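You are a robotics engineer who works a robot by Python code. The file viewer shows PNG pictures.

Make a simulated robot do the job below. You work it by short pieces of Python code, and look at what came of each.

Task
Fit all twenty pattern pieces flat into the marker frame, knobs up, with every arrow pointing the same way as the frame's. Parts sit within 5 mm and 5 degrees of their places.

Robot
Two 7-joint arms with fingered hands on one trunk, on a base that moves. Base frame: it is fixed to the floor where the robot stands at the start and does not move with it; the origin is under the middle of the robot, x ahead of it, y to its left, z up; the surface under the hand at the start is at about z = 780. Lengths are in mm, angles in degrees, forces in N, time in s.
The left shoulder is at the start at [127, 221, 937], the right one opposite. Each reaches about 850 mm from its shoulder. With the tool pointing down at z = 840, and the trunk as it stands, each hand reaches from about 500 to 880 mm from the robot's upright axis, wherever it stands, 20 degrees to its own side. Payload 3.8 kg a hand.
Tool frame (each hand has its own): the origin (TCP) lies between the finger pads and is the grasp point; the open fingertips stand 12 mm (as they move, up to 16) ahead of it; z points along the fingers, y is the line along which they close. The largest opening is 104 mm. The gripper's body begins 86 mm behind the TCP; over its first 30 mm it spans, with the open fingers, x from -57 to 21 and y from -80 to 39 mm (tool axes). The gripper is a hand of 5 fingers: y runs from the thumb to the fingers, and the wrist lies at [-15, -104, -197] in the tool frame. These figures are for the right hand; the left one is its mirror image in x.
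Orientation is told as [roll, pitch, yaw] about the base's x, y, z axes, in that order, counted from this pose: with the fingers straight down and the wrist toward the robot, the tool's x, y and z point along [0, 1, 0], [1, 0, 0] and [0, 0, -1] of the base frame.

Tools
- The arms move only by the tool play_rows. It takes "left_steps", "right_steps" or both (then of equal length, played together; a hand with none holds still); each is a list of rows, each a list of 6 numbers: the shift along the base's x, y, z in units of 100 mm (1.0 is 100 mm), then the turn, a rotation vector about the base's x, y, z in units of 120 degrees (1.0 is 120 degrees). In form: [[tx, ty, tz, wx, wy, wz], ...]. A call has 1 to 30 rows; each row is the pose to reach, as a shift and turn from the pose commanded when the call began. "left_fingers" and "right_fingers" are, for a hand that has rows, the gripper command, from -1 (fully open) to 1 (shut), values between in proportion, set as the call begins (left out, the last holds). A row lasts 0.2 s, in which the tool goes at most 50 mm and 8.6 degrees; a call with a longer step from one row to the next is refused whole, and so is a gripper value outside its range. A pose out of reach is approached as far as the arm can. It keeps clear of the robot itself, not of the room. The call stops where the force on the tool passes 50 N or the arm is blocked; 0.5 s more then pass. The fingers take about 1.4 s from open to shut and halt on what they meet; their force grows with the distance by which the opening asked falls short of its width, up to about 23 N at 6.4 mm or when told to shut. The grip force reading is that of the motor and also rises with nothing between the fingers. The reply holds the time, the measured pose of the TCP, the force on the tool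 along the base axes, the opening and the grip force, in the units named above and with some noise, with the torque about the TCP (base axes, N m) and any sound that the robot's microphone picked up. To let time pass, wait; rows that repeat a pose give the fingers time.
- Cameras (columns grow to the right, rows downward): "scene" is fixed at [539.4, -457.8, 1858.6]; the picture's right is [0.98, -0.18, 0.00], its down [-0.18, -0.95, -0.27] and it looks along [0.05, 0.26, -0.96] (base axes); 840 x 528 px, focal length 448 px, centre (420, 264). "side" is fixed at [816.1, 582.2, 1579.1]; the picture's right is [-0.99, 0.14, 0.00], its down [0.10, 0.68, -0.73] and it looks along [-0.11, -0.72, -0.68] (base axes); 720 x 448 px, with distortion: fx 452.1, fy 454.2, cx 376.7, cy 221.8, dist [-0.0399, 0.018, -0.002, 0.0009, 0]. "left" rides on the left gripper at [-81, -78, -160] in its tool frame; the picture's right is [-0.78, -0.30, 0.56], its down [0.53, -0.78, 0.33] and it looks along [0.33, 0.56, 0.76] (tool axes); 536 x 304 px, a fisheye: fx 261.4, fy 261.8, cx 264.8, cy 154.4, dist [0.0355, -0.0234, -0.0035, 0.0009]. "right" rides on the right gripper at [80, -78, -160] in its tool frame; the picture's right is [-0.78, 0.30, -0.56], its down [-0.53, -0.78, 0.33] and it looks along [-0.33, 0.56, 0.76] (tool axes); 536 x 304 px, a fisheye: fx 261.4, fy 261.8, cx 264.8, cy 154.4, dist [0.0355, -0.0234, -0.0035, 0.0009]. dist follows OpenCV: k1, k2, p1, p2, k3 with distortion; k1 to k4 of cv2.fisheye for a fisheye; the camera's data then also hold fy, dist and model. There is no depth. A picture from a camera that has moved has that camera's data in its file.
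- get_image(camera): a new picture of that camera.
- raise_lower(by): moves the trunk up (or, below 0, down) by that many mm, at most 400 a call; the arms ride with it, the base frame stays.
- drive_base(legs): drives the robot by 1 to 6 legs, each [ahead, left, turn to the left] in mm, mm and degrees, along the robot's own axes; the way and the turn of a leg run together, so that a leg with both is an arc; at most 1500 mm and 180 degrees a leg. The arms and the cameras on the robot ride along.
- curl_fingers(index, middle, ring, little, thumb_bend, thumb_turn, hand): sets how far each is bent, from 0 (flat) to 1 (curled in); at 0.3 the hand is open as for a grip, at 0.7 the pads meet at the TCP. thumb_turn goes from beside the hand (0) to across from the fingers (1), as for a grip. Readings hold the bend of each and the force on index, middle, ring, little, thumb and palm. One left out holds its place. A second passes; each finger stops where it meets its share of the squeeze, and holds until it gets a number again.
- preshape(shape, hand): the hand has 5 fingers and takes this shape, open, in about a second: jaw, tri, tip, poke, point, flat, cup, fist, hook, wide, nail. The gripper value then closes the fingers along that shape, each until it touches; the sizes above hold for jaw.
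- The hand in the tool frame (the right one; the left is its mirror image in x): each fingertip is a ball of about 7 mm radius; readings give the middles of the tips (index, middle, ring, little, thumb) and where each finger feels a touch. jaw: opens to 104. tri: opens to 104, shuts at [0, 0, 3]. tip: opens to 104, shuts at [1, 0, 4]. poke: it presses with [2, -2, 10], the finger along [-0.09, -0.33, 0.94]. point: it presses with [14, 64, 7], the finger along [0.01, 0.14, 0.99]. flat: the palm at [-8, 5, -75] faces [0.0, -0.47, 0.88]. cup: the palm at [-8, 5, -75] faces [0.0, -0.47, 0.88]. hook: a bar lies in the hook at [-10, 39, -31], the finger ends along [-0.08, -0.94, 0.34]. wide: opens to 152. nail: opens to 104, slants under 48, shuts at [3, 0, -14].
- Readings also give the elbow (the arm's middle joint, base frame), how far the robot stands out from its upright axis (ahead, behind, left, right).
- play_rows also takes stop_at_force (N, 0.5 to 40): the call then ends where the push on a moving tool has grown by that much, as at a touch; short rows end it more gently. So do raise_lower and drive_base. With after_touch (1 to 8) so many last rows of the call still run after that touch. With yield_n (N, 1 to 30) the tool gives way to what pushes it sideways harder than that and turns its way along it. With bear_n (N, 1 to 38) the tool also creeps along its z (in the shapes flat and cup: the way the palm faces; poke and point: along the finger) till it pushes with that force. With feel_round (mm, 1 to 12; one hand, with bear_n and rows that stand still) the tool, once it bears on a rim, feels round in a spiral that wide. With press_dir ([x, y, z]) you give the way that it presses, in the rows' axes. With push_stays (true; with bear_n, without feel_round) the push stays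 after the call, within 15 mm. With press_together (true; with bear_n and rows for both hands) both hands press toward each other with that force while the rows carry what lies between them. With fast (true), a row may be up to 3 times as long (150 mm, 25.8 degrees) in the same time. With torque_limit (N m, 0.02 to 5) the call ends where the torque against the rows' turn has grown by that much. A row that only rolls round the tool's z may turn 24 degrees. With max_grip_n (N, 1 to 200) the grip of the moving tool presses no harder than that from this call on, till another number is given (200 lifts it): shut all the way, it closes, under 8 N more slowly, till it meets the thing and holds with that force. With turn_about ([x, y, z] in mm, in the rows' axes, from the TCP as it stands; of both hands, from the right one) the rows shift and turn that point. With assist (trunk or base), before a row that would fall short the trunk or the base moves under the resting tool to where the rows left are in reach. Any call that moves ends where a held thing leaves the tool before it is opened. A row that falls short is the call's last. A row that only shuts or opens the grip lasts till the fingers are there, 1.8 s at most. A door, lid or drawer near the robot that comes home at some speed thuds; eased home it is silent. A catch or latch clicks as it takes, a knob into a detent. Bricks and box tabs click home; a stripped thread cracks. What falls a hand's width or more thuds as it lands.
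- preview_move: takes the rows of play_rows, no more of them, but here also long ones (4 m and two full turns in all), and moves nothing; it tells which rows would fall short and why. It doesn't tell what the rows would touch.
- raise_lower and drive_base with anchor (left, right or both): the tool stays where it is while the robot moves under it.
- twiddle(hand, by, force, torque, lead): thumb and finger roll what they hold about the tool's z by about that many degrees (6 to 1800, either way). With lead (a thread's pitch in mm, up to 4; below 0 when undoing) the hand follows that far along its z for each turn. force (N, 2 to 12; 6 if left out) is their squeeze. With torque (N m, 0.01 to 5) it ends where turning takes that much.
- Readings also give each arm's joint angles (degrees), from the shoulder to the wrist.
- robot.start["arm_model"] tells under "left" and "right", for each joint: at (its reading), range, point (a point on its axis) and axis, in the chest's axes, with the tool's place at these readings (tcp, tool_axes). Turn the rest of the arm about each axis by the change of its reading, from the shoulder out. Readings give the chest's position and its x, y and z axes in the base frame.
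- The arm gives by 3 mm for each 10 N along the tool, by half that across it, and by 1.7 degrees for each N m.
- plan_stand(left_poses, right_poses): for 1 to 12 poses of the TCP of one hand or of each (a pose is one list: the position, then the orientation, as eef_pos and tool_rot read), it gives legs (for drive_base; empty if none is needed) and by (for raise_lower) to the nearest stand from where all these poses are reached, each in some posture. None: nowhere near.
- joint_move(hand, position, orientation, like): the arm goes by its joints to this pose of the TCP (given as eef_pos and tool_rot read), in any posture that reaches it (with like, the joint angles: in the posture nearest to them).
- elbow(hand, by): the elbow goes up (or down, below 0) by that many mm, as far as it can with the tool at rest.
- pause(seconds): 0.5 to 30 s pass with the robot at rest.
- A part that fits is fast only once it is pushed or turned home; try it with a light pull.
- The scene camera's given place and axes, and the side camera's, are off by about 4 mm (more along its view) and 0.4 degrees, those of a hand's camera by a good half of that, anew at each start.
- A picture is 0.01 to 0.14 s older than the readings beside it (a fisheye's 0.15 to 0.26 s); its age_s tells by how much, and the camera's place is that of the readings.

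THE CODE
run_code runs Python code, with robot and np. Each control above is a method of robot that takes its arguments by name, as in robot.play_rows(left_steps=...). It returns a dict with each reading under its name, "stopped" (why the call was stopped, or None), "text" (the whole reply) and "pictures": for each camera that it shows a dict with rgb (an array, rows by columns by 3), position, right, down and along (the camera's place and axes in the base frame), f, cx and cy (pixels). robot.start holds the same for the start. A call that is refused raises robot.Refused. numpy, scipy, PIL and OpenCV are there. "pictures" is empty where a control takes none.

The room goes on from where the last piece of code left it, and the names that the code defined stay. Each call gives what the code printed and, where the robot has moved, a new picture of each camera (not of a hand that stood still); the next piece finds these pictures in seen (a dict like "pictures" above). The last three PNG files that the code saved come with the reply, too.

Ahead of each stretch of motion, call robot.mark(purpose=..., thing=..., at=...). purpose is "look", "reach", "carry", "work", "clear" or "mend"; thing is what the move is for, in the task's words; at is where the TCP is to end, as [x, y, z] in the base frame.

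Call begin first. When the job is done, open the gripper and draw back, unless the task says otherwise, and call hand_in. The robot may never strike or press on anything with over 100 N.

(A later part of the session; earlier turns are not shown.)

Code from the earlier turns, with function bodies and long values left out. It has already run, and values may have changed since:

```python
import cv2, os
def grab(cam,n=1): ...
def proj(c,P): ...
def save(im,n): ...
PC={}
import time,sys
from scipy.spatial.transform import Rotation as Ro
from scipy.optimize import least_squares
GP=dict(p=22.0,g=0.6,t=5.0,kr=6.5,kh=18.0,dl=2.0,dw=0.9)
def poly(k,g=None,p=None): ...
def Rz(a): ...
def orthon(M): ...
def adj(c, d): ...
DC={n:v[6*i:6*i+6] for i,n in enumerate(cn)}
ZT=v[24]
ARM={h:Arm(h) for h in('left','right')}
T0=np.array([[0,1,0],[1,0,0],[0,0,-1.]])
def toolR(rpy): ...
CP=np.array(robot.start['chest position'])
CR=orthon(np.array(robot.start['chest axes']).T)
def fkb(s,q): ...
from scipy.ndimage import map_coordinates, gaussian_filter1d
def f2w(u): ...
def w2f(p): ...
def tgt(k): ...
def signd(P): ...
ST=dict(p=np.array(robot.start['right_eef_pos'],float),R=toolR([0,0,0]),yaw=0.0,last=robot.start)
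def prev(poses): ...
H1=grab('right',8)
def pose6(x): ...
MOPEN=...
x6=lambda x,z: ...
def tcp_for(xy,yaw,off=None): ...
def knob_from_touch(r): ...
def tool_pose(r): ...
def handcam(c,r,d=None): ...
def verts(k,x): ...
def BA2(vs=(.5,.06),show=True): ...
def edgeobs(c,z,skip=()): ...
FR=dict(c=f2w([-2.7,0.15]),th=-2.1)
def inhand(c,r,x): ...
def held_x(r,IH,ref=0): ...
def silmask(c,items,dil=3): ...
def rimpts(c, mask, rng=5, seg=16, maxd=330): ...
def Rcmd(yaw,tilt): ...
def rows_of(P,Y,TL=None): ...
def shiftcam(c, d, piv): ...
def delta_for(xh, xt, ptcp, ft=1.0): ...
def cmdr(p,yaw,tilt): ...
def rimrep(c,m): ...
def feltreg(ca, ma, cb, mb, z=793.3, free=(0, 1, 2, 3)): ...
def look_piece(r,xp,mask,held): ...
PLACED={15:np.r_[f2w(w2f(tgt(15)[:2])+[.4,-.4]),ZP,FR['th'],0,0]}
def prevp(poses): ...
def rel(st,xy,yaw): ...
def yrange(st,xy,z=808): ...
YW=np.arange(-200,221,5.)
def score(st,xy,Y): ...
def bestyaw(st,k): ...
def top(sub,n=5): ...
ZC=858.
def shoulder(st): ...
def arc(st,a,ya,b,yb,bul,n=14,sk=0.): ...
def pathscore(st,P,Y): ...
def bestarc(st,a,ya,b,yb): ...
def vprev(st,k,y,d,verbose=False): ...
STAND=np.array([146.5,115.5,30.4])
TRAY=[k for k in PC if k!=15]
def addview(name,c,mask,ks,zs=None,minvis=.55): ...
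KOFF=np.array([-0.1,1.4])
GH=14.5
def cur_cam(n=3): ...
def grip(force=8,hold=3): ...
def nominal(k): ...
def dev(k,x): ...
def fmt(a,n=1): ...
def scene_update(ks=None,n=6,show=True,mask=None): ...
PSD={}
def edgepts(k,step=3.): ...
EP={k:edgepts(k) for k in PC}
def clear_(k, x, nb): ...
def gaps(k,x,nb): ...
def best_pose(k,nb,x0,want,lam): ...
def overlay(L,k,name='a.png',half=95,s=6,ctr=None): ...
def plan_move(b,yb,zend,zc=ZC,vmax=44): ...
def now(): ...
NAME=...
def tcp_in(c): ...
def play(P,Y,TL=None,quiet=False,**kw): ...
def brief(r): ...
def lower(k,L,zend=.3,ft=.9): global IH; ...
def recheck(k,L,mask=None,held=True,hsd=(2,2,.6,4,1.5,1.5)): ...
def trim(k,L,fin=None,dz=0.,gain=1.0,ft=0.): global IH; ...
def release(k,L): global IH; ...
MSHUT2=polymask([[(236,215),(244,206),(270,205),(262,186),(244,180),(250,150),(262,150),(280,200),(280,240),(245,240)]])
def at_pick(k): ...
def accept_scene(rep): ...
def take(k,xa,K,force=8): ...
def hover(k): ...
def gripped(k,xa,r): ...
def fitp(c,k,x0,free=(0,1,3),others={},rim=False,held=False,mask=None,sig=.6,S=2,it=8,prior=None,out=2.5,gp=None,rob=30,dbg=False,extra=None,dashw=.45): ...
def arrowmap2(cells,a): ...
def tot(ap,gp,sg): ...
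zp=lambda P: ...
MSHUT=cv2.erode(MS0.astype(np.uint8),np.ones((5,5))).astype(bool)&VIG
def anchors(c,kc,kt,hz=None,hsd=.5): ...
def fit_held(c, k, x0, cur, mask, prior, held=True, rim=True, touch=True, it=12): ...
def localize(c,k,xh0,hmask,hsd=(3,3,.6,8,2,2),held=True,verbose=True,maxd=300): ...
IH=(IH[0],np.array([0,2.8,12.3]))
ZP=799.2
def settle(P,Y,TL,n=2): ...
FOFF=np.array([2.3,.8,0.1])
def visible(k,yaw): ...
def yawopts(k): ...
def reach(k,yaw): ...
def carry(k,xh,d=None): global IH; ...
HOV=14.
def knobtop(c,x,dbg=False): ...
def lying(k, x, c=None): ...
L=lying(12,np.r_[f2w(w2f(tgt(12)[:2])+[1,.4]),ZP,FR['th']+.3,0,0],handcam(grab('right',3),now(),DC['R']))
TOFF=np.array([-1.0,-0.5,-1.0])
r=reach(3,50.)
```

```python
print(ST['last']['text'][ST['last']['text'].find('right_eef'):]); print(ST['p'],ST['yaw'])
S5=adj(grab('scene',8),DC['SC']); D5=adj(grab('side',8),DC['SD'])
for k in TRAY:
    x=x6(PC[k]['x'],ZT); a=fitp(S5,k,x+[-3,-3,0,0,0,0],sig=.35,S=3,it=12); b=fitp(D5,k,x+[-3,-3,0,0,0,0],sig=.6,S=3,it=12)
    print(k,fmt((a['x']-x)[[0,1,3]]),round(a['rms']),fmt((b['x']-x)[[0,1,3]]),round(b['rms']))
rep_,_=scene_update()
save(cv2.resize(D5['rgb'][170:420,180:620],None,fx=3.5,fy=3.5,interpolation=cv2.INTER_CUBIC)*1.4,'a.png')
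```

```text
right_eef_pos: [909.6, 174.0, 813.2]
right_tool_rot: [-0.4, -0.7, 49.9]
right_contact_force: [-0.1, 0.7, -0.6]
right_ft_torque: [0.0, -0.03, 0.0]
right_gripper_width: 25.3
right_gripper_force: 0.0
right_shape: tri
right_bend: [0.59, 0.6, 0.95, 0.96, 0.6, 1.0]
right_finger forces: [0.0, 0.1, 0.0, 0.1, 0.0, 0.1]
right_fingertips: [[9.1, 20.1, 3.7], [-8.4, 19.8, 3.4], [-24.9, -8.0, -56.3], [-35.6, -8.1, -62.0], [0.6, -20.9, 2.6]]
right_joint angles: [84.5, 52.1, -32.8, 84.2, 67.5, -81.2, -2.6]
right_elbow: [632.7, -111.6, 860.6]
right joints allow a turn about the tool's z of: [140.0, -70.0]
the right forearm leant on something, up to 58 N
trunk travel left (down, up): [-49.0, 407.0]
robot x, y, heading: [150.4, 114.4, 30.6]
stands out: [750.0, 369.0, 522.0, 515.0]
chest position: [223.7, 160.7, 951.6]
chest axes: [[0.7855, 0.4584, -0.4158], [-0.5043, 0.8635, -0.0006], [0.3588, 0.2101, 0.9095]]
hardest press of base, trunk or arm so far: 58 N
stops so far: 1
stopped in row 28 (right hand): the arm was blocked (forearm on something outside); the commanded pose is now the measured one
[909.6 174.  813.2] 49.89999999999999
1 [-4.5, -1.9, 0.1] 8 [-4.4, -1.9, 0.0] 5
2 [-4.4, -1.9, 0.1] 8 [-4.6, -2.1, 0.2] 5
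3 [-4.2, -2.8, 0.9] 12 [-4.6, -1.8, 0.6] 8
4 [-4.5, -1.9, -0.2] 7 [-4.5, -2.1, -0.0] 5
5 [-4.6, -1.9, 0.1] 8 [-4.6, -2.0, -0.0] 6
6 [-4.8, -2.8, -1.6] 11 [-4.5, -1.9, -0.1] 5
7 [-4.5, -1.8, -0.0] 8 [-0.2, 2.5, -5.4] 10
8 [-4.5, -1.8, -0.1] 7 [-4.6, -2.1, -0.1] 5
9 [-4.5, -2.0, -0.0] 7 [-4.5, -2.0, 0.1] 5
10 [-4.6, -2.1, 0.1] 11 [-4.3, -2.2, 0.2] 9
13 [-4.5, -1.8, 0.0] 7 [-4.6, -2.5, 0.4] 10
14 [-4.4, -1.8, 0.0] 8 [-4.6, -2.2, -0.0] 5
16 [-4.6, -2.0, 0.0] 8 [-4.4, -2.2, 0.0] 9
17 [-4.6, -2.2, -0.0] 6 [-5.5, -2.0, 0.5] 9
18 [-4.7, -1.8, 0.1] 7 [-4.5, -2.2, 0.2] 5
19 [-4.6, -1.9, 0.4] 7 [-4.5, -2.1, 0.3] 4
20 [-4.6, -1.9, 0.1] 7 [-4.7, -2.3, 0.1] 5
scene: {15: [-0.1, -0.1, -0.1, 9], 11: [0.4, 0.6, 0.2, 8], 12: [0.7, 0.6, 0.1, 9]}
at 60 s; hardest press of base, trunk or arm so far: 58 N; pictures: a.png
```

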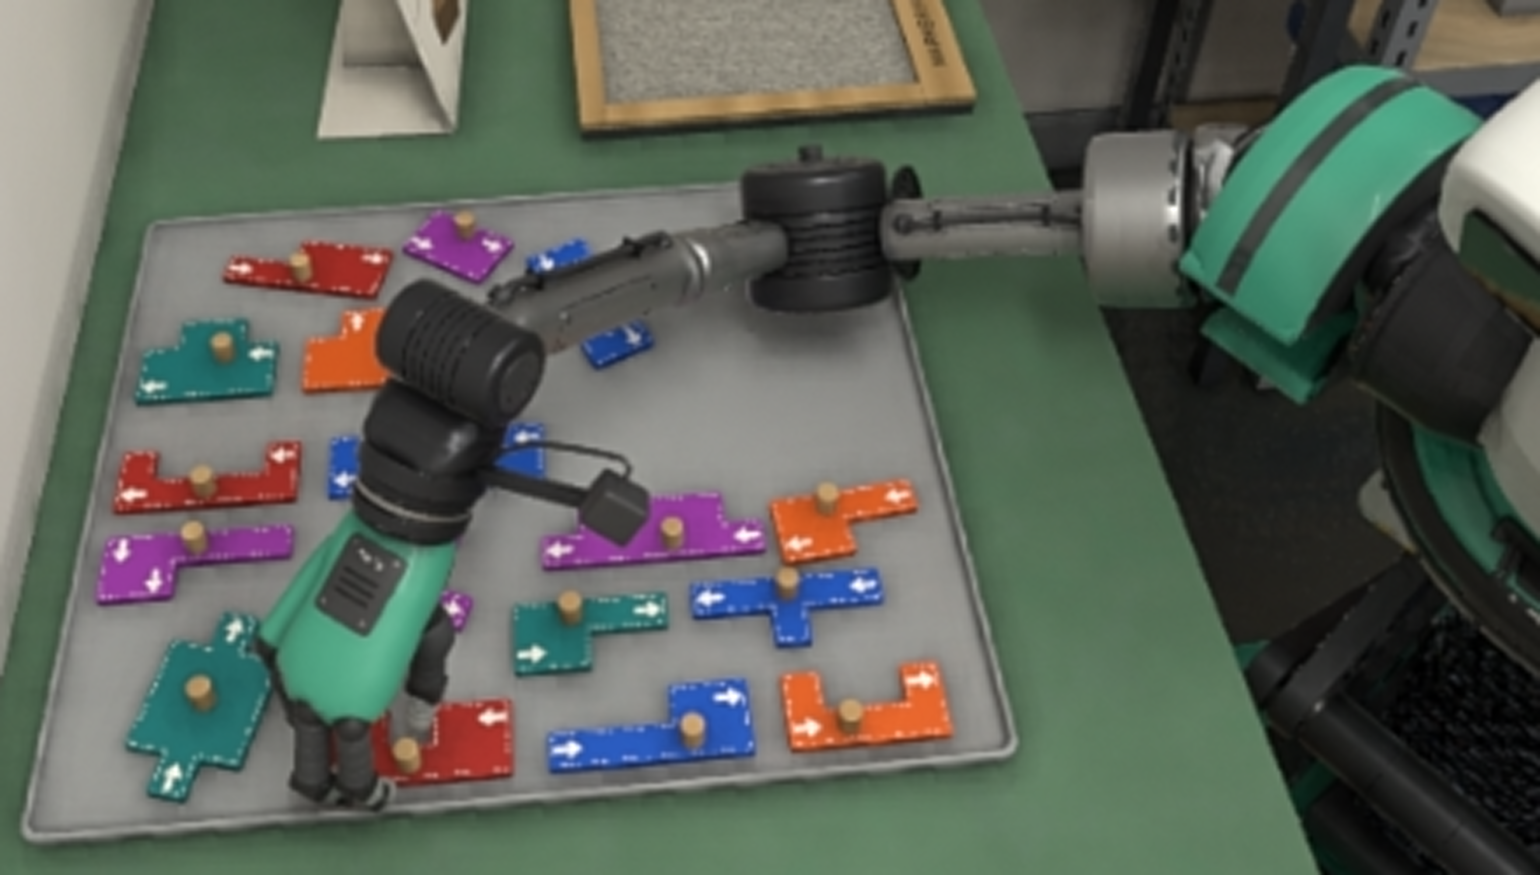

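```python
for k in TRAY: PC[k]['x'][:2]+=[-4.55,-1.95]
CH0=(CP.copy(),CR.copy()); CH1=(np.array([225.2,160.9,953.7]),orthon(np.array([[0.7859,0.4594,-0.4139],[-0.5048,0.8632,-0.0003],[0.3572,0.2092,0.9103]]).T))
def mk(st,a,ya,b,yb,bul,sk,z0,z1,zc=858,n=60):
    P,Y=arc(st,a,ya,b,yb,bul,n,sk); return np.vstack([[[*P[0],z] for z in np.linspace(z0,zc,5)],np.c_[P,np.full(n,zc)],[[*P[-1],z] for z in np.linspace(zc,z1,5)]]),np.r_[[ya]*5,Y,[yb]*5]
z3=np.zeros(3)
MV=[(CH0,[44.9,112.3,28.1,125.5,113.2,-85.5,43.3],(np.linspace([427,-266,1009],[656,-174.6,835],50),np.zeros(50)),[-20.4,138,48.8,102.3,88.6,-53.9,58.5]),
(CH0,[-24.5,136.3,49.9,104.6,82.7,-53.3,62.2],mk(z3,[652,-174.5],0,[684,-646],-50.6,0,0,806,826,865),[-36.2,127,43.9,41.1,95.6,-58.4,38]),
(CH0,[-33.0,121.1,43.0,49.9,92.7,-52.3,34.1],mk(z3,[681,-646],-42.6,[385,-378.6],-120,0,0,811,868,868),[28.3,130,8.2,127.6,113.2,-108.7,153.6]),
(CH1,[23.4,131.2,2.6,132.5,109.2,-98.7,158.4],mk(STAND,[667,-21],-89.7,[594,-620],-88.8,150,0,806,825),[79.4,136.6,-85.1,66.2,90.2,-59.8,58.1]),
(CH1,[77,136,-87,70,86,-59,65],mk(STAND,[592,-620],-90.6,[774,-27],55,90,-.6,812,806),[89,113,-60,116,115,-56,-22]),
(CH1,[89,113,-60,116,115,-56,-23],mk(STAND,[774,-27],55,[640,-600],-123,60,.6,804,823),[63,118,-73,47,90,-82,88]),
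(CH1,[64,118,-75,47,90,-82,89],mk(STAND,[638,-601],-123,[910,174],50,0,-.3,811,813),[84.5,52.1,-32.8,84.2,67.5,-81.2,-2.6])]
SA=ARM['right']
def simarm(ch,q0,P,Y,W=np.ones(7),kb=0.,qr=None,lam=1.,trace=False,kl=0.):
    cp,cr=ch; q=np.array(q0,float); tr=[]; lo,hi=SA.rg.T; mid=(lo+hi)/2; err=0
    for p,y in zip(P,Y):
        pc=(p-cp)@cr; R=cr.T@Rz(y)@T0
        for it in range(3):
            x,Rx,Ps,As=SA.fk(q); e=np.r_[pc-x,200*Ro.from_matrix(R@Rx.T).as_rotvec()]; J=np.vstack([np.cross(As,x-Ps).T,200*As.T]); w=W.copy()
            for _ in range(3):
                Ji=(w[:,None]*J.T)@np.linalg.inv((J*w)@J.T+lam*np.eye(6)); dq=np.degrees(Ji@e)
                if it==0 and (kb or kl):
                    u=(q-mid)/(hi-mid); g=-kb*(q-(mid if qr is None else qr))-kl*np.sign(u)*np.abs(u)**5*100; g=g*(w>0)*np.linalg.norm(e)/100; dq=dq+g-Ji@(J@g)
                bad=((q+dq>hi)&(dq>0))|((q+dq<lo)&(dq<0))
                if not bad.any(): break
                w[bad]=0
            q=np.clip(q+dq,lo,hi)
        x,Rx,Ps,As=SA.fk(q); err=max(err,np.linalg.norm(x-pc)); tr.append(np.r_[q,cr@Ps[3]+cp,np.linalg.norm(x-pc)])
    return np.array(tr)
for lab,kw in(('pinv',{}),('mid .02',dict(kb=.02)),('mid .1',dict(kb=.1)),('start .03',dict(kb=.03,qr=SA.at)),('lim .1',dict(kl=.1)),('lim .4',dict(kl=.4))):
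    print(lab)
    for ch,q0,(P,Y),q1 in MV:
        tr=simarm(ch,q0,P,Y,**kw); el=ch[1]@SA.fk(q1)[2][3]+ch[0]; print('   ',fmt(tr[-1,:7]-q1,0),'elbow z',round(tr[-1,9]),'true',round(el[2]))
```

```text
pinv
    [10.0, 9.0, -14.0, -0.0, 10.0, 10.0, -1.0] elbow z 1130 true 1087
    [-0.0, 0.0, 1.0, -1.0, -0.0, -0.0, -1.0] elbow z 1011 true 1012
    [-3.0, -7.0, 5.0, -0.0, -3.0, -6.0, 2.0] elbow z 1103 true 1129
    [0.0, -0.0, 0.0, -0.0, -1.0, -0.0, 0.0] elbow z 1048 true 1050
    [0.0, -0.0, -0.0, -0.0, -0.0, -1.0, -1.0] elbow z 989 true 990
    [-0.0, 1.0, -1.0, 1.0, 1.0, 1.0, 0.0] elbow z 1035 true 1031
    [-106.0, 73.0, 71.0, -0.0, 51.0, 37.0, -3.0] elbow z 1050 true 863
mid .02
    [10.0, 8.0, -14.0, -0.0, 10.0, 10.0, -1.0] elbow z 1129 true 1087
    [0.0, 1.0, -1.0, -1.0, 2.0, 0.0, -1.0] elbow z 1014 true 1012
    [-3.0, -7.0, 5.0, -0.0, -3.0, -6.0, 2.0] elbow z 1102 true 1129
    [2.0, -0.0, 1.0, -0.0, -2.0, -1.0, 0.0] elbow z 1044 true 1050
    [1.0, -0.0, -1.0, -0.0, -0.0, -1.0, -1.0] elbow z 988 true 990
    [1.0, 1.0, -1.0, 1.0, -1.0, 0.0, 0.0] elbow z 1034 true 1031
    [-106.0, 73.0, 72.0, -0.0, 50.0, 37.0, -2.0] elbow z 1048 true 863
mid .1
    [10.0, 9.0, -14.0, -0.0, 10.0, 10.0, -1.0] elbow z 1130 true 1087
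    [2.0, 2.0, -6.0, -1.0, 5.0, 1.0, -1.0] elbow z 1018 true 1012
    [-3.0, -7.0, 5.0, -0.0, -3.0, -6.0, 2.0] elbow z 1102 true 1129
    [8.0, -1.0, 3.0, -0.0, -8.0, -5.0, -0.0] elbow z 1028 true 1050
    [0.0, -0.0, -0.0, -0.0, -0.0, -1.0, -1.0] elbow z 989 true 990
    [6.0, 0.0, 0.0, 1.0, -6.0, -2.0, 0.0] elbow z 1024 true 1031
    [-3.0, -4.0, 7.0, -0.0, -5.0, -4.0, -2.0] elbow z 847 true 863
start .03
    [10.0, 9.0, -14.0, -0.0, 10.0, 10.0, -1.0] elbow z 1129 true 1087
    [1.0, 1.0, -3.0, -1.0, 3.0, 1.0, -1.0] elbow z 1016 true 1012
    [-3.0, -7.0, 5.0, -0.0, -3.0, -6.0, 2.0] elbow z 1102 true 1129
    [-0.0, -0.0, -0.0, -0.0, 0.0, 0.0, 0.0] elbow z 1050 true 1050
    [-3.0, 1.0, 2.0, -0.0, 1.0, 1.0, -2.0] elbow z 996 true 990
    [-5.0, 2.0, -2.0, 1.0, 6.0, 3.0, 0.0] elbow z 1043 true 1031
    [-105.0, 74.0, 71.0, -0.0, 52.0, 38.0, -3.0] elbow z 1051 true 863
lim .1
    [9.0, 8.0, -12.0, -0.0, 9.0, 9.0, -1.0] elbow z 1125 true 1087
    [-1.0, -0.0, 2.0, -1.0, -1.0, -1.0, -1.0] elbow z 1011 true 1012
    [-3.0, -7.0, 5.0, -0.0, -3.0, -6.0, 2.0] elbow z 1102 true 1129
    [1.0, -0.0, 0.0, -0.0, -1.0, -1.0, 0.0] elbow z 1047 true 1050
    [5.0, -1.0, -3.0, -0.0, -2.0, -2.0, -0.0] elbow z 980 true 990
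    [5.0, 1.0, 0.0, 1.0, -5.0, -2.0, 0.0] elbow z 1027 true 1031
    [-116.0, 68.0, 88.0, -0.0, 40.0, 31.0, 1.0] elbow z 1017 true 863
lim .4
    [5.0, 4.0, -7.0, -0.0, 5.0, 5.0, -0.0] elbow z 1109 true 1087
    [-1.0, -0.0, 3.0, -1.0, -2.0, -1.0, -1.0] elbow z 1009 true 1012
    [-2.0, -4.0, 3.0, -0.0, -2.0, -4.0, 1.0] elbow z 1113 true 1129
    [4.0, -0.0, 1.0, -0.0, -4.0, -3.0, 0.0] elbow z 1039 true 1050
    [12.0, -2.0, -9.0, -0.0, -5.0, -5.0, 1.0] elbow z 965 true 990
    [10.0, -0.0, 1.0, 1.0, -10.0, -4.0, -0.0] elbow z 1018 true 1031
    [1.0, 0.0, -1.0, -0.0, 1.0, 0.0, 0.0] elbow z 866 true 863
at 60 s; hardest press of base, trunk or arm so far: 58 N; pictures: none, as the robot has not moved
```

```python
def simb(ch,Q0,P,Y,mg=25.,kl=1.,lam=1.,kb=0.):
    # batch: Q0 (n,7), P (n,m,3), Y (n,m); mg,kl,lam,kb scalars or (n,)
    cp,cr=ch; q=np.array(Q0,float); n=len(q); lo,hi=SA.rg.T; mid=(lo+hi)/2; col=lambda a:np.broadcast_to(np.asarray(a,float),(n,))[:,None]
    mg,kl,lam,kb=col(mg),col(kl),col(lam),col(kb); QS=[];EL=[];WR=[];ER=[]
    for m in range(P.shape[1]):
        pc=(P[:,m]-cp)@cr; R=cr.T@Ro.from_euler('z',Y[:,m:m+1],degrees=True).as_matrix()@T0
        for it in range(2):
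            x,Rx,Ps,As=fkb(SA,q); e=np.c_[pc-x,200*Ro.from_matrix(R@Rx.transpose(0,2,1)).as_rotvec()]; J=np.concatenate([np.cross(As,x[:,None]-Ps),200*As],2).transpose(0,2,1); w=np.ones((n,7)); en=np.linalg.norm(e,axis=1)
            g0=(kl*(np.maximum(0,1-(q-lo)/mg)-np.maximum(0,1-(hi-q)/mg))*10-kb*(q-mid))*np.minimum(en,40)[:,None]/100*(it==0)
            for _ in range(2):
                Jw=J*w[:,None]; Ji=Jw.transpose(0,2,1)@np.linalg.inv(Jw@Jw.transpose(0,2,1)+lam[...,None]*np.eye(6)); g=g0*w
                dq=np.degrees(np.einsum('nij,nj->ni',Ji,e))+g-np.einsum('nij,nj->ni',Ji,np.einsum('nij,nj->ni',J,g))
                bad=((q+dq>hi)&(dq>0))|((q+dq<lo)&(dq<0))
                if not bad.any(): break
                w[bad]=0
            dq*=np.minimum(1,25/(np.abs(dq).max(1,keepdims=True)+1e-9)); q=np.clip(q+dq,lo,hi)
        QS.append(q); EL.append(Ps[:,3]@cr.T+cp); WR.append(Ps[:,5]@cr.T+cp); ER.append(en)
    return np.stack(QS,1),np.stack(EL,1),np.stack(WR,1),np.stack(ER,1)
par=np.array([(mg,kl,lam,kb) for mg in(10,15,20,30,45,60) for kl in(.3,1,2,4,8) for lam in(1,300) for kb in(0,.01,.03)]); E=[]
for ch,q0,(P,Y),q1 in MV:
    Q,EL,_,_=simb(ch,np.tile(q0,(len(par),1)),np.tile(P,(len(par),1,1)),np.tile(Y,(len(par),1)),*par.T); E.append(np.abs(Q[:,-1]-q1).max(1))
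E=np.array(E).T; o=np.argsort(np.minimum(E,25).sum(1))
for i in o[:14]: print(par[i],E[i].round())
Q,EL,_,_=simb(MV[6][0],[MV[6][1]],MV[6][2][0][None],MV[6][2][1][None],*par[o[0]]); print(np.c_[Q[0],EL[0,:,2]][::5].round())
```

```text
[10.  8.  1.  0.] [9. 1. 1. 1. 2. 1. 3.]
[ 10.   8. 300.   0.] [9. 1. 1. 1. 2. 1. 6.]
[1.e+01 8.e+00 3.e+02 1.e-02] [9. 1. 1. 2. 2. 1. 6.]
[1.e+01 8.e+00 3.e+02 3.e-02] [9. 2. 1. 3. 2. 1. 7.]
[10.    8.    1.    0.03] [9. 2. 1. 3. 2. 1. 8.]
[10.    8.    1.    0.01] [ 9.  1.  1.  2.  2.  1. 11.]
[1.e+01 4.e+00 3.e+02 3.e-02] [11.  2.  4.  3.  1.  1.  7.]
[1.5e+01 4.0e+00 3.0e+02 1.0e-02] [10.  2.  3.  1.  5.  5.  4.]
[1.5e+01 4.0e+00 1.0e+00 1.0e-02] [10.  2.  3.  1.  5.  5.  4.]
[ 15.   4. 300.   0.] [10.  3.  4.  0.  6.  4.  4.]
[15.  4.  1.  0.] [10.  3.  3.  0.  6.  4.  4.]
[1.5e+01 1.0e+00 3.0e+02 1.0e-02] [13.  1.  7.  1.  2.  2.  5.]
[1.5e+01 8.0e+00 3.0e+02 1.0e-02] [7. 3. 4. 2. 8. 7. 1.]
[1.5e+01 8.0e+00 1.0e+00 1.0e-02] [7. 3. 4. 2. 8. 7. 1.]
[[  65.  119.  -76.   49.   90.  -81.   89. 1031.]
 [  61.  120.  -68.   44.   89.  -85.   84. 1042.]
 [  64.  131.  -68.   70.   89.  -82.   91. 1077.]
 [  65.  137.  -65.   87.   87.  -80.   93. 1093.]
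 [  67.  139.  -60.   99.   85.  -79.   93. 1097.]
 [  70.  138.  -56.  108.   83.  -79.   91. 1091.]
 [  70.  135.  -50.  114.   82.  -78.   87. 1085.]
 [  69.  131.  -44.  118.   81.  -76.   82. 1077.]
 [  67.  124.  -38.  119.   80.  -75.   76. 1064.]
 [  62.  115.  -29.  118.   79.  -74.   66. 1041.]
 [  52.  100.  -13.  113.   75.  -77.   53.  991.]
 [  72.   73.  -20.  106.   64.  -90.   32.  892.]
 [  82.   59.  -26.   94.   64.  -89.   13.  873.]
 [  90.   49.  -30.   81.   66.  -89.   -4.  876.]]
at 60 s; hardest press of base, trunk or arm so far: 58 N; pictures: none, as the robot has not moved
```

```python
ENS=np.array([(10,8,1,0),(15,8,1,.01),(10,3,300,0),(15,1,300,.03)],float)
def swivel(q,dz):
    cp,cr=CH1; q=np.array(q,float); x0,R0_,Ps,_=SA.fk(q); z0=(cr@Ps[3])[2]; lo,hi=SA.rg.T
    for i in range(400):
        x,Rx,Ps,As=SA.fk(q); z=(cr@Ps[3])[2]
        if abs(z-z0-dz)<1.5: break
        J=np.vstack([np.cross(As,x-Ps).T,200*As.T]); n=np.linalg.svd(J)[2][-1]; g=(cr@np.cross(As[:3],Ps[3]-Ps[:3]).T)[2]@n[:3]
        q2=q+n*np.sign(g*(z0+dz-z))*.8+np.degrees(np.linalg.pinv(J)@np.r_[x0-x,200*Ro.from_matrix(R0_@Rx.T).as_rotvec()])
        if (q2<lo).any() or (q2>hi).any(): break
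        q=q2
    return q,z+cp[2]
BUL=(-30,0,30,60,90,120,150,180); SK=(-.9,-.6,-.3,0,.3,.6,.9)
def evalmoves(q0,a,ya,za,b,yb,zb,cands=None,ens=ENS,n=36):
    cands=cands or [(bu,sk) for bu in BUL for sk in SK]; P=[];Y=[];T=[]
    for bu,sk in cands:
        p,y=mk(STAND,a,ya,b,yb,bu,sk,za,zb,ZC,n); P.append(p);Y.append(y); T.append(np.maximum(np.linalg.norm(np.diff(p,axis=0),axis=1)/44,np.abs(np.diff(y))/8.2).sum())
    P=np.array(P);Y=np.array(Y); ne=len(ens); nc=len(cands)
    Q,EL,WR,ER=simb(CH1,np.tile(q0,(nc*ne,1)),np.repeat(P,ne,0),np.repeat(Y,ne,0),*np.tile(ens,(nc,1)).T); lo,hi=SA.rg.T
    mar=np.minimum(Q-lo,hi-Q); mar[...,3]=np.minimum(hi[3]-Q[...,3],Q[...,3]-18)
    Rw=Ro.from_euler('z',Y.reshape(-1,1),degrees=True).as_matrix().reshape(nc,-1,3,3)@T0
    sdh=np.minimum.reduce([signd(P+Rw@np.array([-15,-104,-197.]))-90,signd(P+Rw@np.array([80,-78,-160.]))-55,signd(P+Rw@np.array([-15,0,-90.]))-75,signd(P)-85]).min(1)
    sda=np.minimum(signd(EL)-110,signd((EL+WR)/2)-65).min(1); f=lambda a,op:op(a.reshape(nc,ne),1)
    dq=np.abs(np.diff(Q,axis=1)).max(2).max(1); Qe=Q[:,-1].reshape(nc,ne,7)
    return dict(c=cands,T=np.array(T),el=f(EL[...,2].min(1),np.min),ele=f(EL[:,-1,2],np.min),err=f(ER.max(1),np.max),mp=f(mar.min((1,2)),np.min),me=f(mar[:,-1].min(1),np.min),sign=np.minimum(sdh,f(sda,np.min)),dq=f(dq,np.max),div=(Qe.max(1)-Qe.min(1)).max(1),q=Qe[:,0])
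def costs(E):
    c=E['T']*1.0+np.maximum(0,1000-E['el'])*.06+np.maximum(0,1020-E['ele'])*.06+np.maximum(0,12-E['me'])*1.0+np.maximum(0,6-E['mp'])*.8+np.maximum(0,E['dq']-10)*.5+np.maximum(0,E['div']-10)*.1+np.maximum(0,20-E['sign'])*.15
    return c+1e3*((E['el']<925)|(E['err']>2.5)|(E['sign']<0))
def desc(E,i): return 'arc %s rows %.0f elbow min %.0f end %.0f err %.1f margins %.0f/%.0f sign %.0f dq %.0f div %.0f q %s'%(E['c'][i],E['T'][i],E['el'][i],E['ele'][i],E['err'][i],E['mp'][i],E['me'][i],E['sign'][i],E['dq'][i],E['div'][i],fmt(E['q'][i],0))
q=ST['last']['right_joint angles']; t0=time.time()
for dz in(80,120,160,200,240):
    q1,z=swivel(q,dz); E=evalmoves(q1,PC[3]['x'],50,806,tgt(3),-39,826); c=costs(E); i=c.argmin(); print(dz,round(z),fmt(q1,0),round(c[i]),desc(E,i))
print(time.time()-t0)
```

```text
80 942 [114.0, 63.0, -77.0, 84.0, 87.0, -65.0, 1.0] 27 arc (-30, -0.9) rows 19 elbow min 933 end 952 err 1.5 margins 16/24 sign 38 dq 6 div 10 q [112.0, 122.0, -73.0, 58.0, 80.0, -66.0, 5.0]
120 982 [133.0, 63.0, -104.0, 84.0, 97.0, -57.0, 1.0] 1036 arc (-30, -0.9) rows 19 elbow min 867 end 899 err 1.8 margins 20/27 sign 38 dq 6 div 19 q [140.0, 117.0, -73.0, 58.0, 56.0, -78.0, 0.0]
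160 1022 [150.0, 59.0, -128.0, 84.0, 109.0, -49.0, -1.0] 1039 arc (-30, -0.9) rows 19 elbow min 844 end 882 err 1.9 margins 4/18 sign 38 dq 6 div 15 q [152.0, 116.0, -75.0, 58.0, 47.0, -82.0, -3.0]
200 1061 [162.0, 52.0, -147.0, 84.0, 123.0, -41.0, -7.0] 1042 arc (-30, -0.3) rows 19 elbow min 840 end 881 err 2.9 margins 0/17 sign 38 dq 7 div 12 q [153.0, 116.0, -75.0, 58.0, 46.0, -82.0, -3.0]
240 1061 [162.0, 52.0, -147.0, 84.0, 123.0, -41.0, -7.0] 1042 arc (-30, -0.3) rows 19 elbow min 840 end 881 err 2.9 margins 0/17 sign 38 dq 7 div 12 q [153.0, 116.0, -75.0, 58.0, 46.0, -82.0, -3.0]
3.0707969665527344
at 60 s; hardest press of base, trunk or arm so far: 58 N; pictures: none, as the robot has not moved
```

```python
robot.mark(purpose='mend',thing='right elbow, clear of the tray',at=ST['p'].tolist())
r=robot.elbow(hand='right',by=75); ST['last']=r; brief(r); print(r['right_eef_pos'],r['right_tool_rot'],r['right_elbow'],r['text'][-300:])
```

```text
t 61.4 stop None read-cmd [2.1, 1.0, -2.5] F [0.6, 0.0, 0.0] w 25.3 ff [0.0, 0.0, 0.1] q [112.0, 63.0, -74.0, 84.0, 86.0, -66.0, 1.0] elz 936.3 []
[911.7, 175.0, 810.7] [-0.3, -0.6, 49.8] [627.0, -147.0, 936.3] n, up): [-49.0, 407.0]
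robot x, y, heading: [150.6, 114.5, 30.6]
stands out: [751.0, 369.0, 521.0, 534.0]
chest position: [225.9, 161.4, 952.0]
chest axes: [[0.7849, 0.4585, -0.4168], [-0.5044, 0.8635, 0.0001], [0.3599, 0.2102, 0.909]]
hardest press of base, trunk or arm so far: 58 N
stops so far: 1
at 61 s; hardest press of base, trunk or arm so far: 58 N; pictures: scene, side
```

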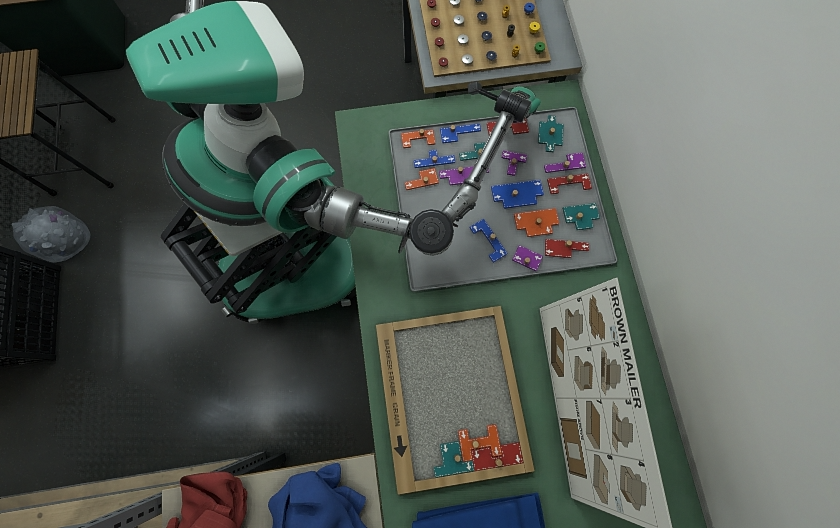

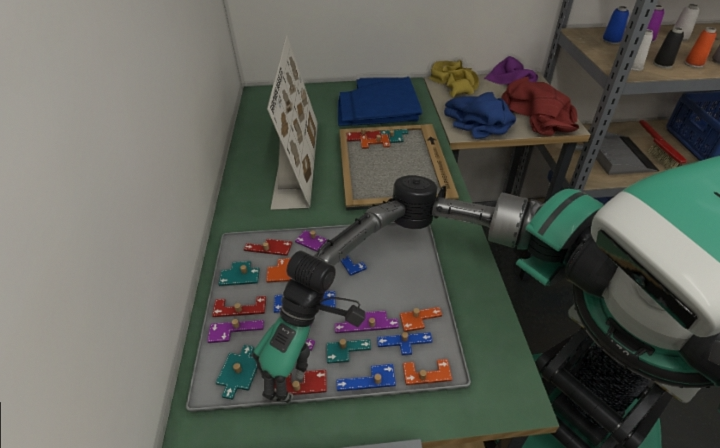

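```python
ST.update(p=np.array([912.3,175.1,812.0]),yaw=49.85,tilt=Rz(49.85)[:2,:2]@[-.35,-.65])
def tray_off(c,m,ks):
    out=[]
    for j in ks:
        x=x6(PC[j]['x'],ZT)
        if np.linalg.norm(x[:3]-c['position'])>300: continue
        uv=proj(c,verts(j,x)); ins=(uv.min(1)>0)&(uv[:,0]<535)&(uv[:,1]<303); ins&=m[np.clip(uv[:,1],0,303).astype(int),np.clip(uv[:,0],0,535).astype(int)]
        if ins.mean()<.6: continue
        o=fitp(c,j,x,free=(0,1,2,3),mask=m,it=8)
        if o is not None and o['rms']<9: out.append((j,(o['x']-x)[:4]))
    return out
def at_pick(k):
    c=cur_cam(4); m=MOPEN&MSHUT2; x=x6(PC[k]['x'],ZT); to=tray_off(c,m,[j for j in TRAY if j!=k])
    if to: x[2]+=np.median([d[2] for j,d in to])
    oa=fitp(c,k,x,free=(0,1,2,3),mask=m,prior=(x,(5,5,.12 if to else 1.5,1,1,1)),it=12)
    Rt,pt=tool_pose(now()); K=Rt.T@(oa['x'][:3]-pt); print(' tray',{j:fmt(d) for j,d in to},'\n piece',fmt((oa['x']-x6(PC[k]['x'],ZT))[:4],2),'knob in tool',fmt(K,2)); return oa['x'],K,to
def take(k,xa,K,force=8):
    Rt,pt=tool_pose(now()); e=Rt@(K-np.r_[KOFF,GH]); e=np.where(np.abs(e)>[.7,.7,.7],e,0); p=ST['p']+e; print(' shift',fmt(e))
    if np.abs(e).max()>0: r=play([p]*7,[ST['yaw']]*7,right_fingers=1.0,max_grip_n=force,quiet=True)
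    else: r=play([p]*7,[ST['yaw']]*7,right_fingers=1.0,max_grip_n=force,quiet=True)
    return gripped(k,xa,r)
def gripped(k,xa,r):
    c=cur_cam(); ob=fit_held(c,k,xa,{},MSHUT,(xa,(3,3,.7,8,.5,.5)),rim=False); Rt,pt=tool_pose(now())
    print(' gripped, moved by',fmt(ob['x']-xa,2),'in tool',fmt(Rt.T@(ob['x'][:3]-pt)),'anch',fmt(ob['anch']),'ff',[r['right_finger forces'][i] for i in(0,1,4)],'F',r.get('right_mean force'),'t',r['time_s'])
    ok=r.get('right_touch') is not None and r['right_finger forces'][4]>1.5
    if ok and k in TRAY: TRAY.remove(k)
    return ob['x'],ok
xa,K,to=at_pick(3)
Rt,pt=tool_pose(now()); g=xa[:3]-toolR([0,0,50])@np.r_[KOFF,GH]; print(g-ST['p'])
robot.mark(purpose='reach',thing='red notched pattern piece',at=g.tolist())
u=np.array([.35,.75,1.]); r=play(ST['p']+u[:,None]*(g-ST['p']),ST['yaw']+u*(50-ST['yaw']),(1-u)[:,None]*ST['tilt'])
if not r['stopped']: xh,ok=take(3,xa,np.r_[KOFF,GH])
```

```text
tray {2: [2.2, 1.1, 1.0, 0.3]} 
 piece [2.25, 1.56, 0.89, 0.13] knob in tool [1.93, -2.69, 19.86]
[-3.94905223 -1.7284511  -5.40467328]
t 62.5 stop None read-cmd [-0.6, -0.7, -0.9] F [-1.0, 0.4, 0.9] w 25.3 ff [0.0, 0.1, 0.0] q [111.0, 64.0, -74.0, 85.0, 86.0, -66.0, 2.0] elz 938.8 []
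 shift [0.0, 0.0, 0.0]
 gripped, moved by [0.15, 0.82, 0.92, -0.35, -0.05, 0.22] in tool [0.3, 2.1, 13.6] anch [-0.4, 2.1, -0.6, 0.9] ff [6.0, 5.3, 7.4] F [-0.05, -0.01, 0.08] t 66.0
at 66 s; hardest press of base, trunk or arm so far: 58 N; pictures: scene, right, side
```

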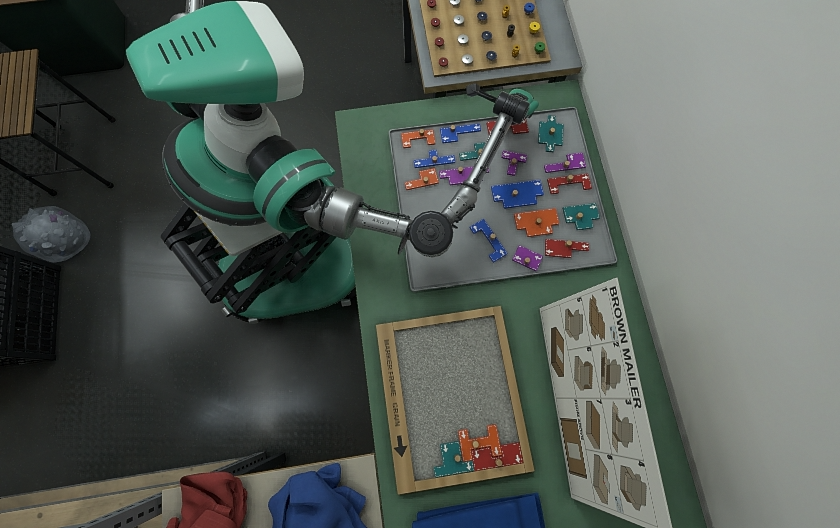

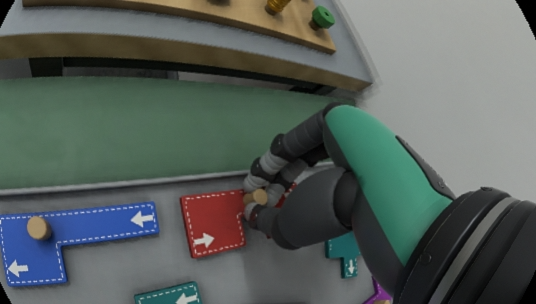

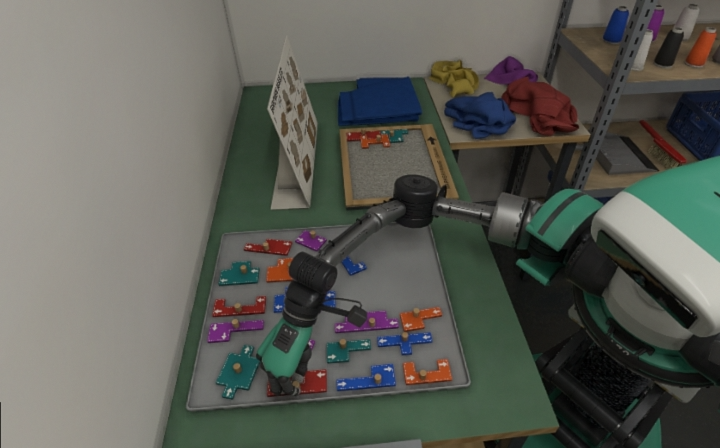

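```python
accept_scene(rep_)
def plan_move(b,yb,zend,zc=ZC,vmax=44,arc_=None):
    a=ST['p']; ya=ST['yaw']; E=evalmoves(ST['last']['right_joint angles'],a,ya,a[2],b,yb,zend,cands=None if arc_ is None else [arc_]); c=costs(E); i=c.argmin(); bul,sk=E['c'][i]; print(' plan',round(c[i]),desc(E,i))
    Pa,Ya=arc(STAND,a,ya,b,yb,bul,400,sk); sa=np.r_[0,np.cumsum(np.linalg.norm(np.diff(Pa,axis=0),axis=1))]; Lh=sa[-1]
    W=[np.array([0,a[2]]),np.array([0,zc]),np.array([Lh,zc]),np.array([Lh,zend])]; Q=[W[0]]
    for i_ in(1,2):
        u=W[i_-1]-W[i_]; w=W[i_+1]-W[i_]; lu=np.linalg.norm(u); lw=np.linalg.norm(w)
        ru,rw=(min(20,lu*.5),40) if i_==1 else (40,min(20,lw*.5))
        A=W[i_]+u/max(lu,1e-6)*ru; B=W[i_]+w/max(lw,1e-6)*rw
        for t in np.linspace(0,1,30): Q.append((1-t)**2*A+2*t*(1-t)*W[i_]+t*t*B)
    Q=np.array(Q+[W[-1]]); s=np.r_[0,np.cumsum(np.linalg.norm(np.diff(Q,axis=0),axis=1)+1e-9)]; ss=np.linspace(0,s[-1],1200)
    h=np.interp(ss,s,Q[:,0]); X=np.c_[np.interp(h,sa,Pa[:,0]),np.interp(h,sa,Pa[:,1]),np.interp(ss,s,Q[:,1])]; Y=np.interp(h,sa,Ya)
    m=(ss[1:]+ss[:-1])/2; v=np.minimum(vmax,np.minimum(np.sqrt(2*10*m)+2,np.sqrt(2*8*(s[-1]-m))+1))
    dt=np.maximum(np.diff(ss)/v,np.abs(np.diff(Y))/8.2); T=np.r_[0,np.cumsum(dt)]; n=int(np.ceil(T[-1])); tt=np.linspace(0,T[-1],n+1)[1:]
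    P=np.stack([np.interp(tt,T,X[:,j]) for j in range(3)],1); Y=np.interp(tt,T,Y); TL=ST['tilt']*np.clip(1-(np.arange(n)-1)/5,0,1)[:,None]
    ix=np.unique(np.round(np.linspace(0,n-1,min(n,30))).astype(int)); tx=robot.preview_move(right_steps=rows_of(P[ix],Y[ix],TL[ix]))['text']
    ok=tx.startswith('every row'); print(' rows',n,'ok' if ok else tx[:300])
    return P,Y,TL,ok and c[i]<500
def hover(k):
    xp=held_x(now(),IH,FR['th']); xp[:3]+=0; c=shiftcam(cur_cam(),np.r_[FOFF,0],np.zeros(3)); xp[:3]+=FOFF
    L=localize(c,k,xp,MSHUT,hsd=(3,3,.8,8,3,3)); return L
def recheck(k,L,mask=None,held=True,hsd=(2,2,.6,4,1.5,1.5)):
    c=shiftcam(cur_cam(),np.r_[FOFF,0],np.zeros(3)); xp=held_x(now(),IH,FR['th']); xp[:3]+=FOFF
    L2=localize(c,k,xp,MSHUT if mask is None else mask,hsd=hsd,held=held); print(' gaps',gaps(k,L2['xh'],L2['cur'])); return L2
r=carry(3,xh,-89)
if r is not None and not r['stopped']: L=hover(3); overlay(L,3)
```

```text
plan 27 arc (-30, -0.9) rows 19 elbow min 935 end 960 err 1.4 margins 15/23 sign 41 dq 6 div 8 q [109.0, 123.0, -73.0, 59.0, 83.0, -65.0, 6.0]
 rows 23 ok
t 71.3 stop None read-cmd [-1.5, -2.3, -0.6] F [-0.2, -0.1, -0.9] w 3.6 ff [5.8, 5.1, 7.1] q [109.0, 123.0, -73.0, 58.0, 83.0, -65.0, 5.0] elz 957.6 []
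 view corr [-1.76, -1.01, 0.15, 0.07, -0.03, 0.01] sd [0.16, 0.56, 0.52, 0.09] cost 1.9 rim {'o+x': 15, '+x': 10}
 nb {15: [0.2, -0.1, 0.0, 'dz', -0.2], 12: [0.7, 0.6, 0.1, 'dz', -0.6]}
 held dev [-1.63, -0.31, 14.6, 0.88, 3.91, 1.51] sd [0.18, 0.28, 0.43, 0.24, 0.67, 0.8] rms 4.8 anch [-0.5, 3.0, 0.7, 0.4] in tool [0.8, 1.5, 13.1]
at 71 s; hardest press of base, trunk or arm so far: 58 N; pictures: scene, right, side, a.png
```

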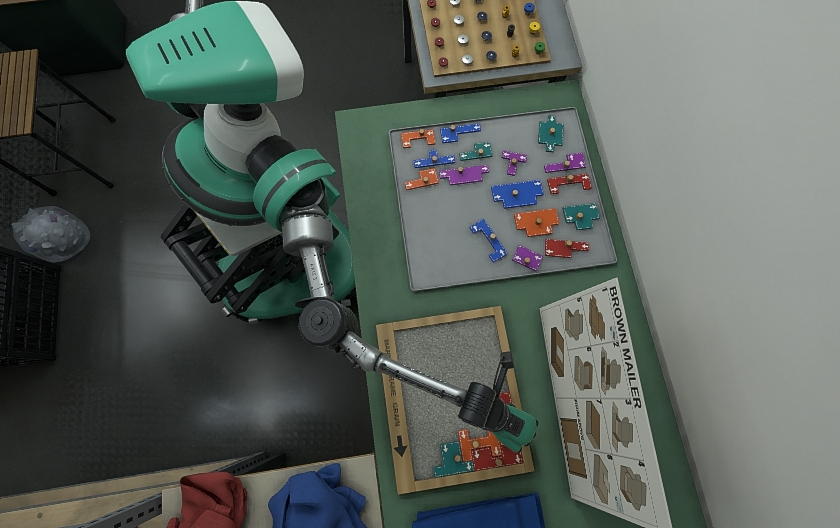

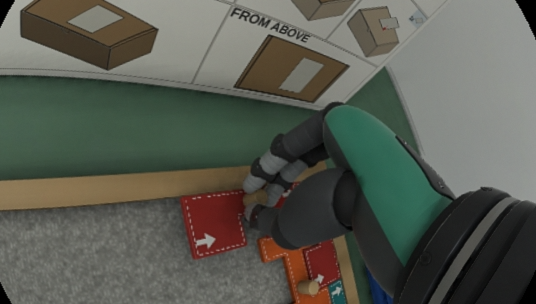

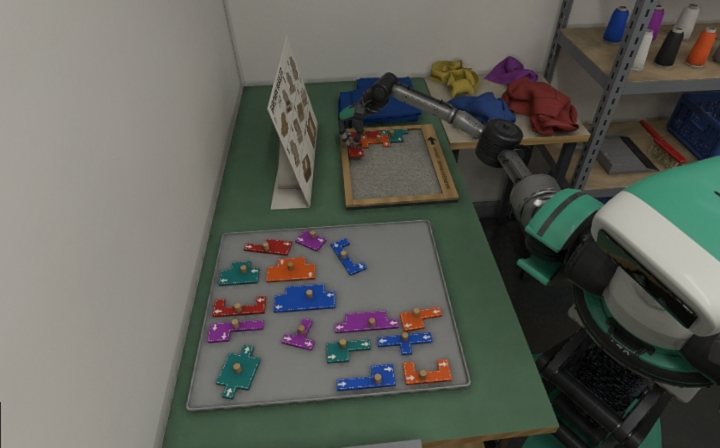

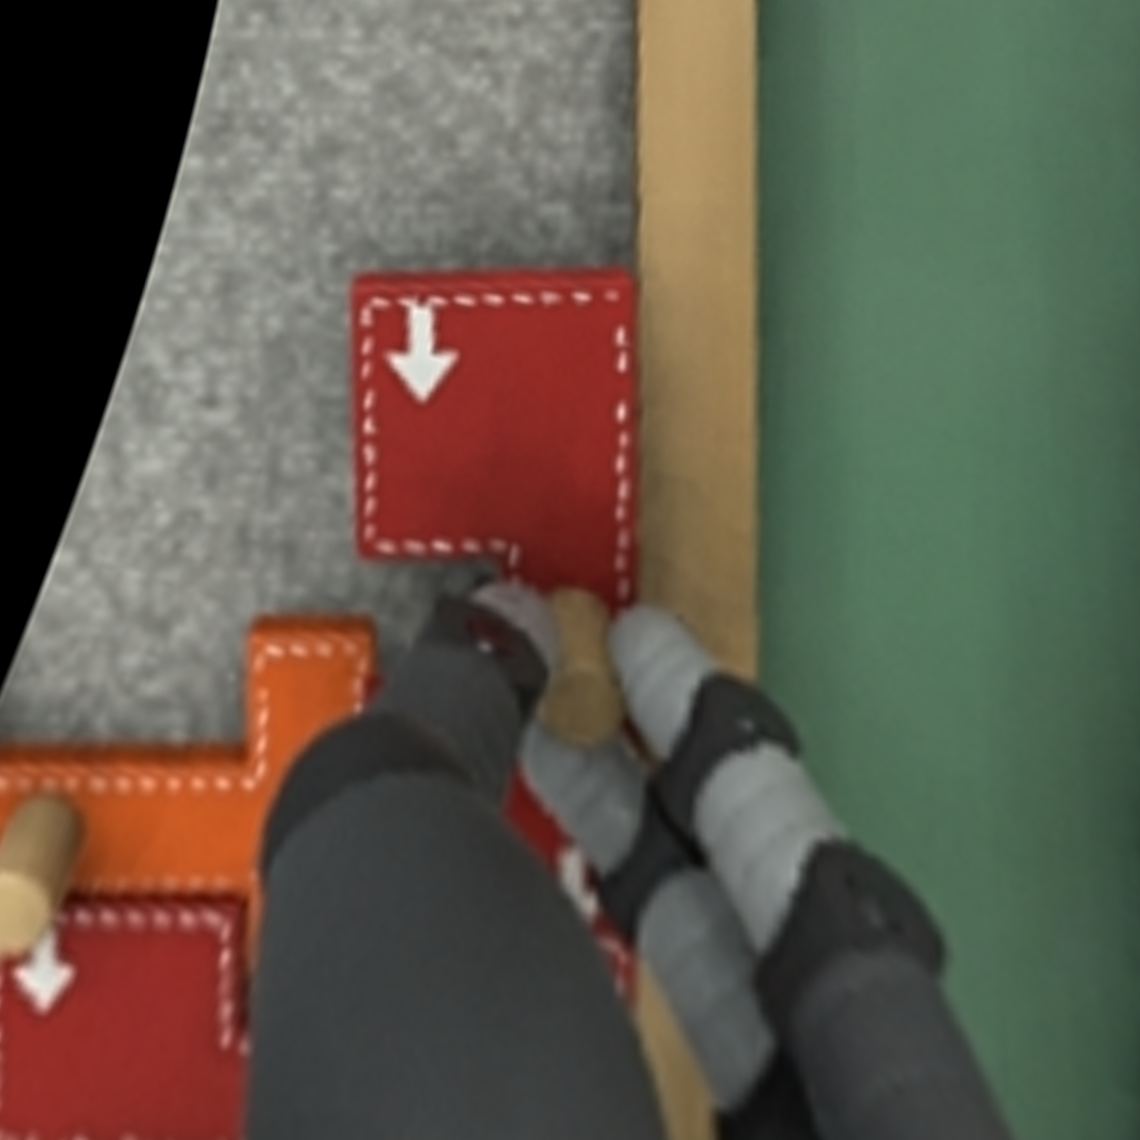

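```python
c=L['c']; Rt,pt=tcp_in(c); print('raw',fmt(dev(3,L['oh']['raw']),2),ST['last']['right_touch'],ST['last']['right_fingertips'],knob_from_touch(ST['last']))
S6=adj(grab('scene',6),DC['SC']); D6=adj(grab('side',8),DC['SD']); pics=[]; XS=[]
for tx in(0,2,4):
    x0=L['xh'].copy(); x0[4]=tx; o=fitp(c,3,x0,free=(0,1,2,3,5),others=L['cur'],rim=True,held=True,mask=MSHUT,it=12,dbg=True,prior=(x0*[1,1,1,1,1,0],(9,9,9,9,9,.5))); XS.append(o['x']); R,T=pose6(o['x'])
    print(tx,fmt(dev(3,o['x']),2),round(o['rms'],3),'in tool',fmt(Rt.T@(T-pt)),fmt(anchors(c,knob_from_touch(ST['last'])[0],knobtop(c,o['x']))(o['x'])))
def draw(c,k,xs,ctr,half,s):
    u=proj(c,ctr); u0,v0=(u-half).astype(int); im=np.ascontiguousarray(cv2.resize(c['rgb'][max(v0,0):v0+2*half,u0:u0+2*half],None,fx=s,fy=s,interpolation=cv2.INTER_CUBIC)*1.5)
    for x,col in zip(xs,((0,255,255),(255,255,0),(255,0,255))):
        P=poly(k); P=np.concatenate([np.linspace(P[i-1],P[i],5) for i in range(len(P))]); R,T=pose6(x); uv=(proj(c,np.c_[P,0*P[:,0]]@R.T+T)-[u0,max(v0,0)]+.5)*s-.5
        cv2.polylines(im,[np.round(uv).astype(np.int32)],True,col,1)
    return im
save(np.hstack([draw(S6,3,[XS[0],XS[2]],L['xh'][:3],32,12),draw(D6,3,[XS[0],XS[2]],L['xh'][:3],24,16)]),'a.png')
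save(draw(c,3,[XS[0],XS[2]],L['xh'][:3],75,8),'b.png')
```

```text
raw [-1.57, -0.89, 14.07, 0.95, 3.67, 1.07] [[5.4, 5.2, 4.1], [-4.6, 3.7, 4.1], None, None, [0.8, -6.4, 3.0]] [[9.5, 8.1, 4.7], [-9.0, 6.0, 3.6], [-24.5, -3.8, -65.0], [-36.5, -6.4, -71.1], [-1.4, -10.7, 3.3]] (array([0.99116626, 0.2539636 ]), array([0.22578984, 0.16782362, 0.2567091 ]))
0 [-1.33, -1.67, 14.42, 1.33, 0.0, 0.16] 4.875 in tool [-0.1, 2.6, 13.3] [-2.2, 4.7, 1.4, 0.5, 0.0]
2 [-1.46, -1.13, 14.31, 1.12, 2.0, 0.57] 4.759 in tool [0.2, 2.2, 13.4] [-1.9, 4.4, 1.2, 0.7, 0.0]
4 [-1.56, -0.54, 14.18, 0.96, 4.0, 0.91] 4.787 in tool [0.7, 1.7, 13.5] [-1.6, 4.1, 0.8, 0.8, 0.0]
at 71 s; hardest press of base, trunk or arm so far: 58 N; pictures: a.png, b.png
```

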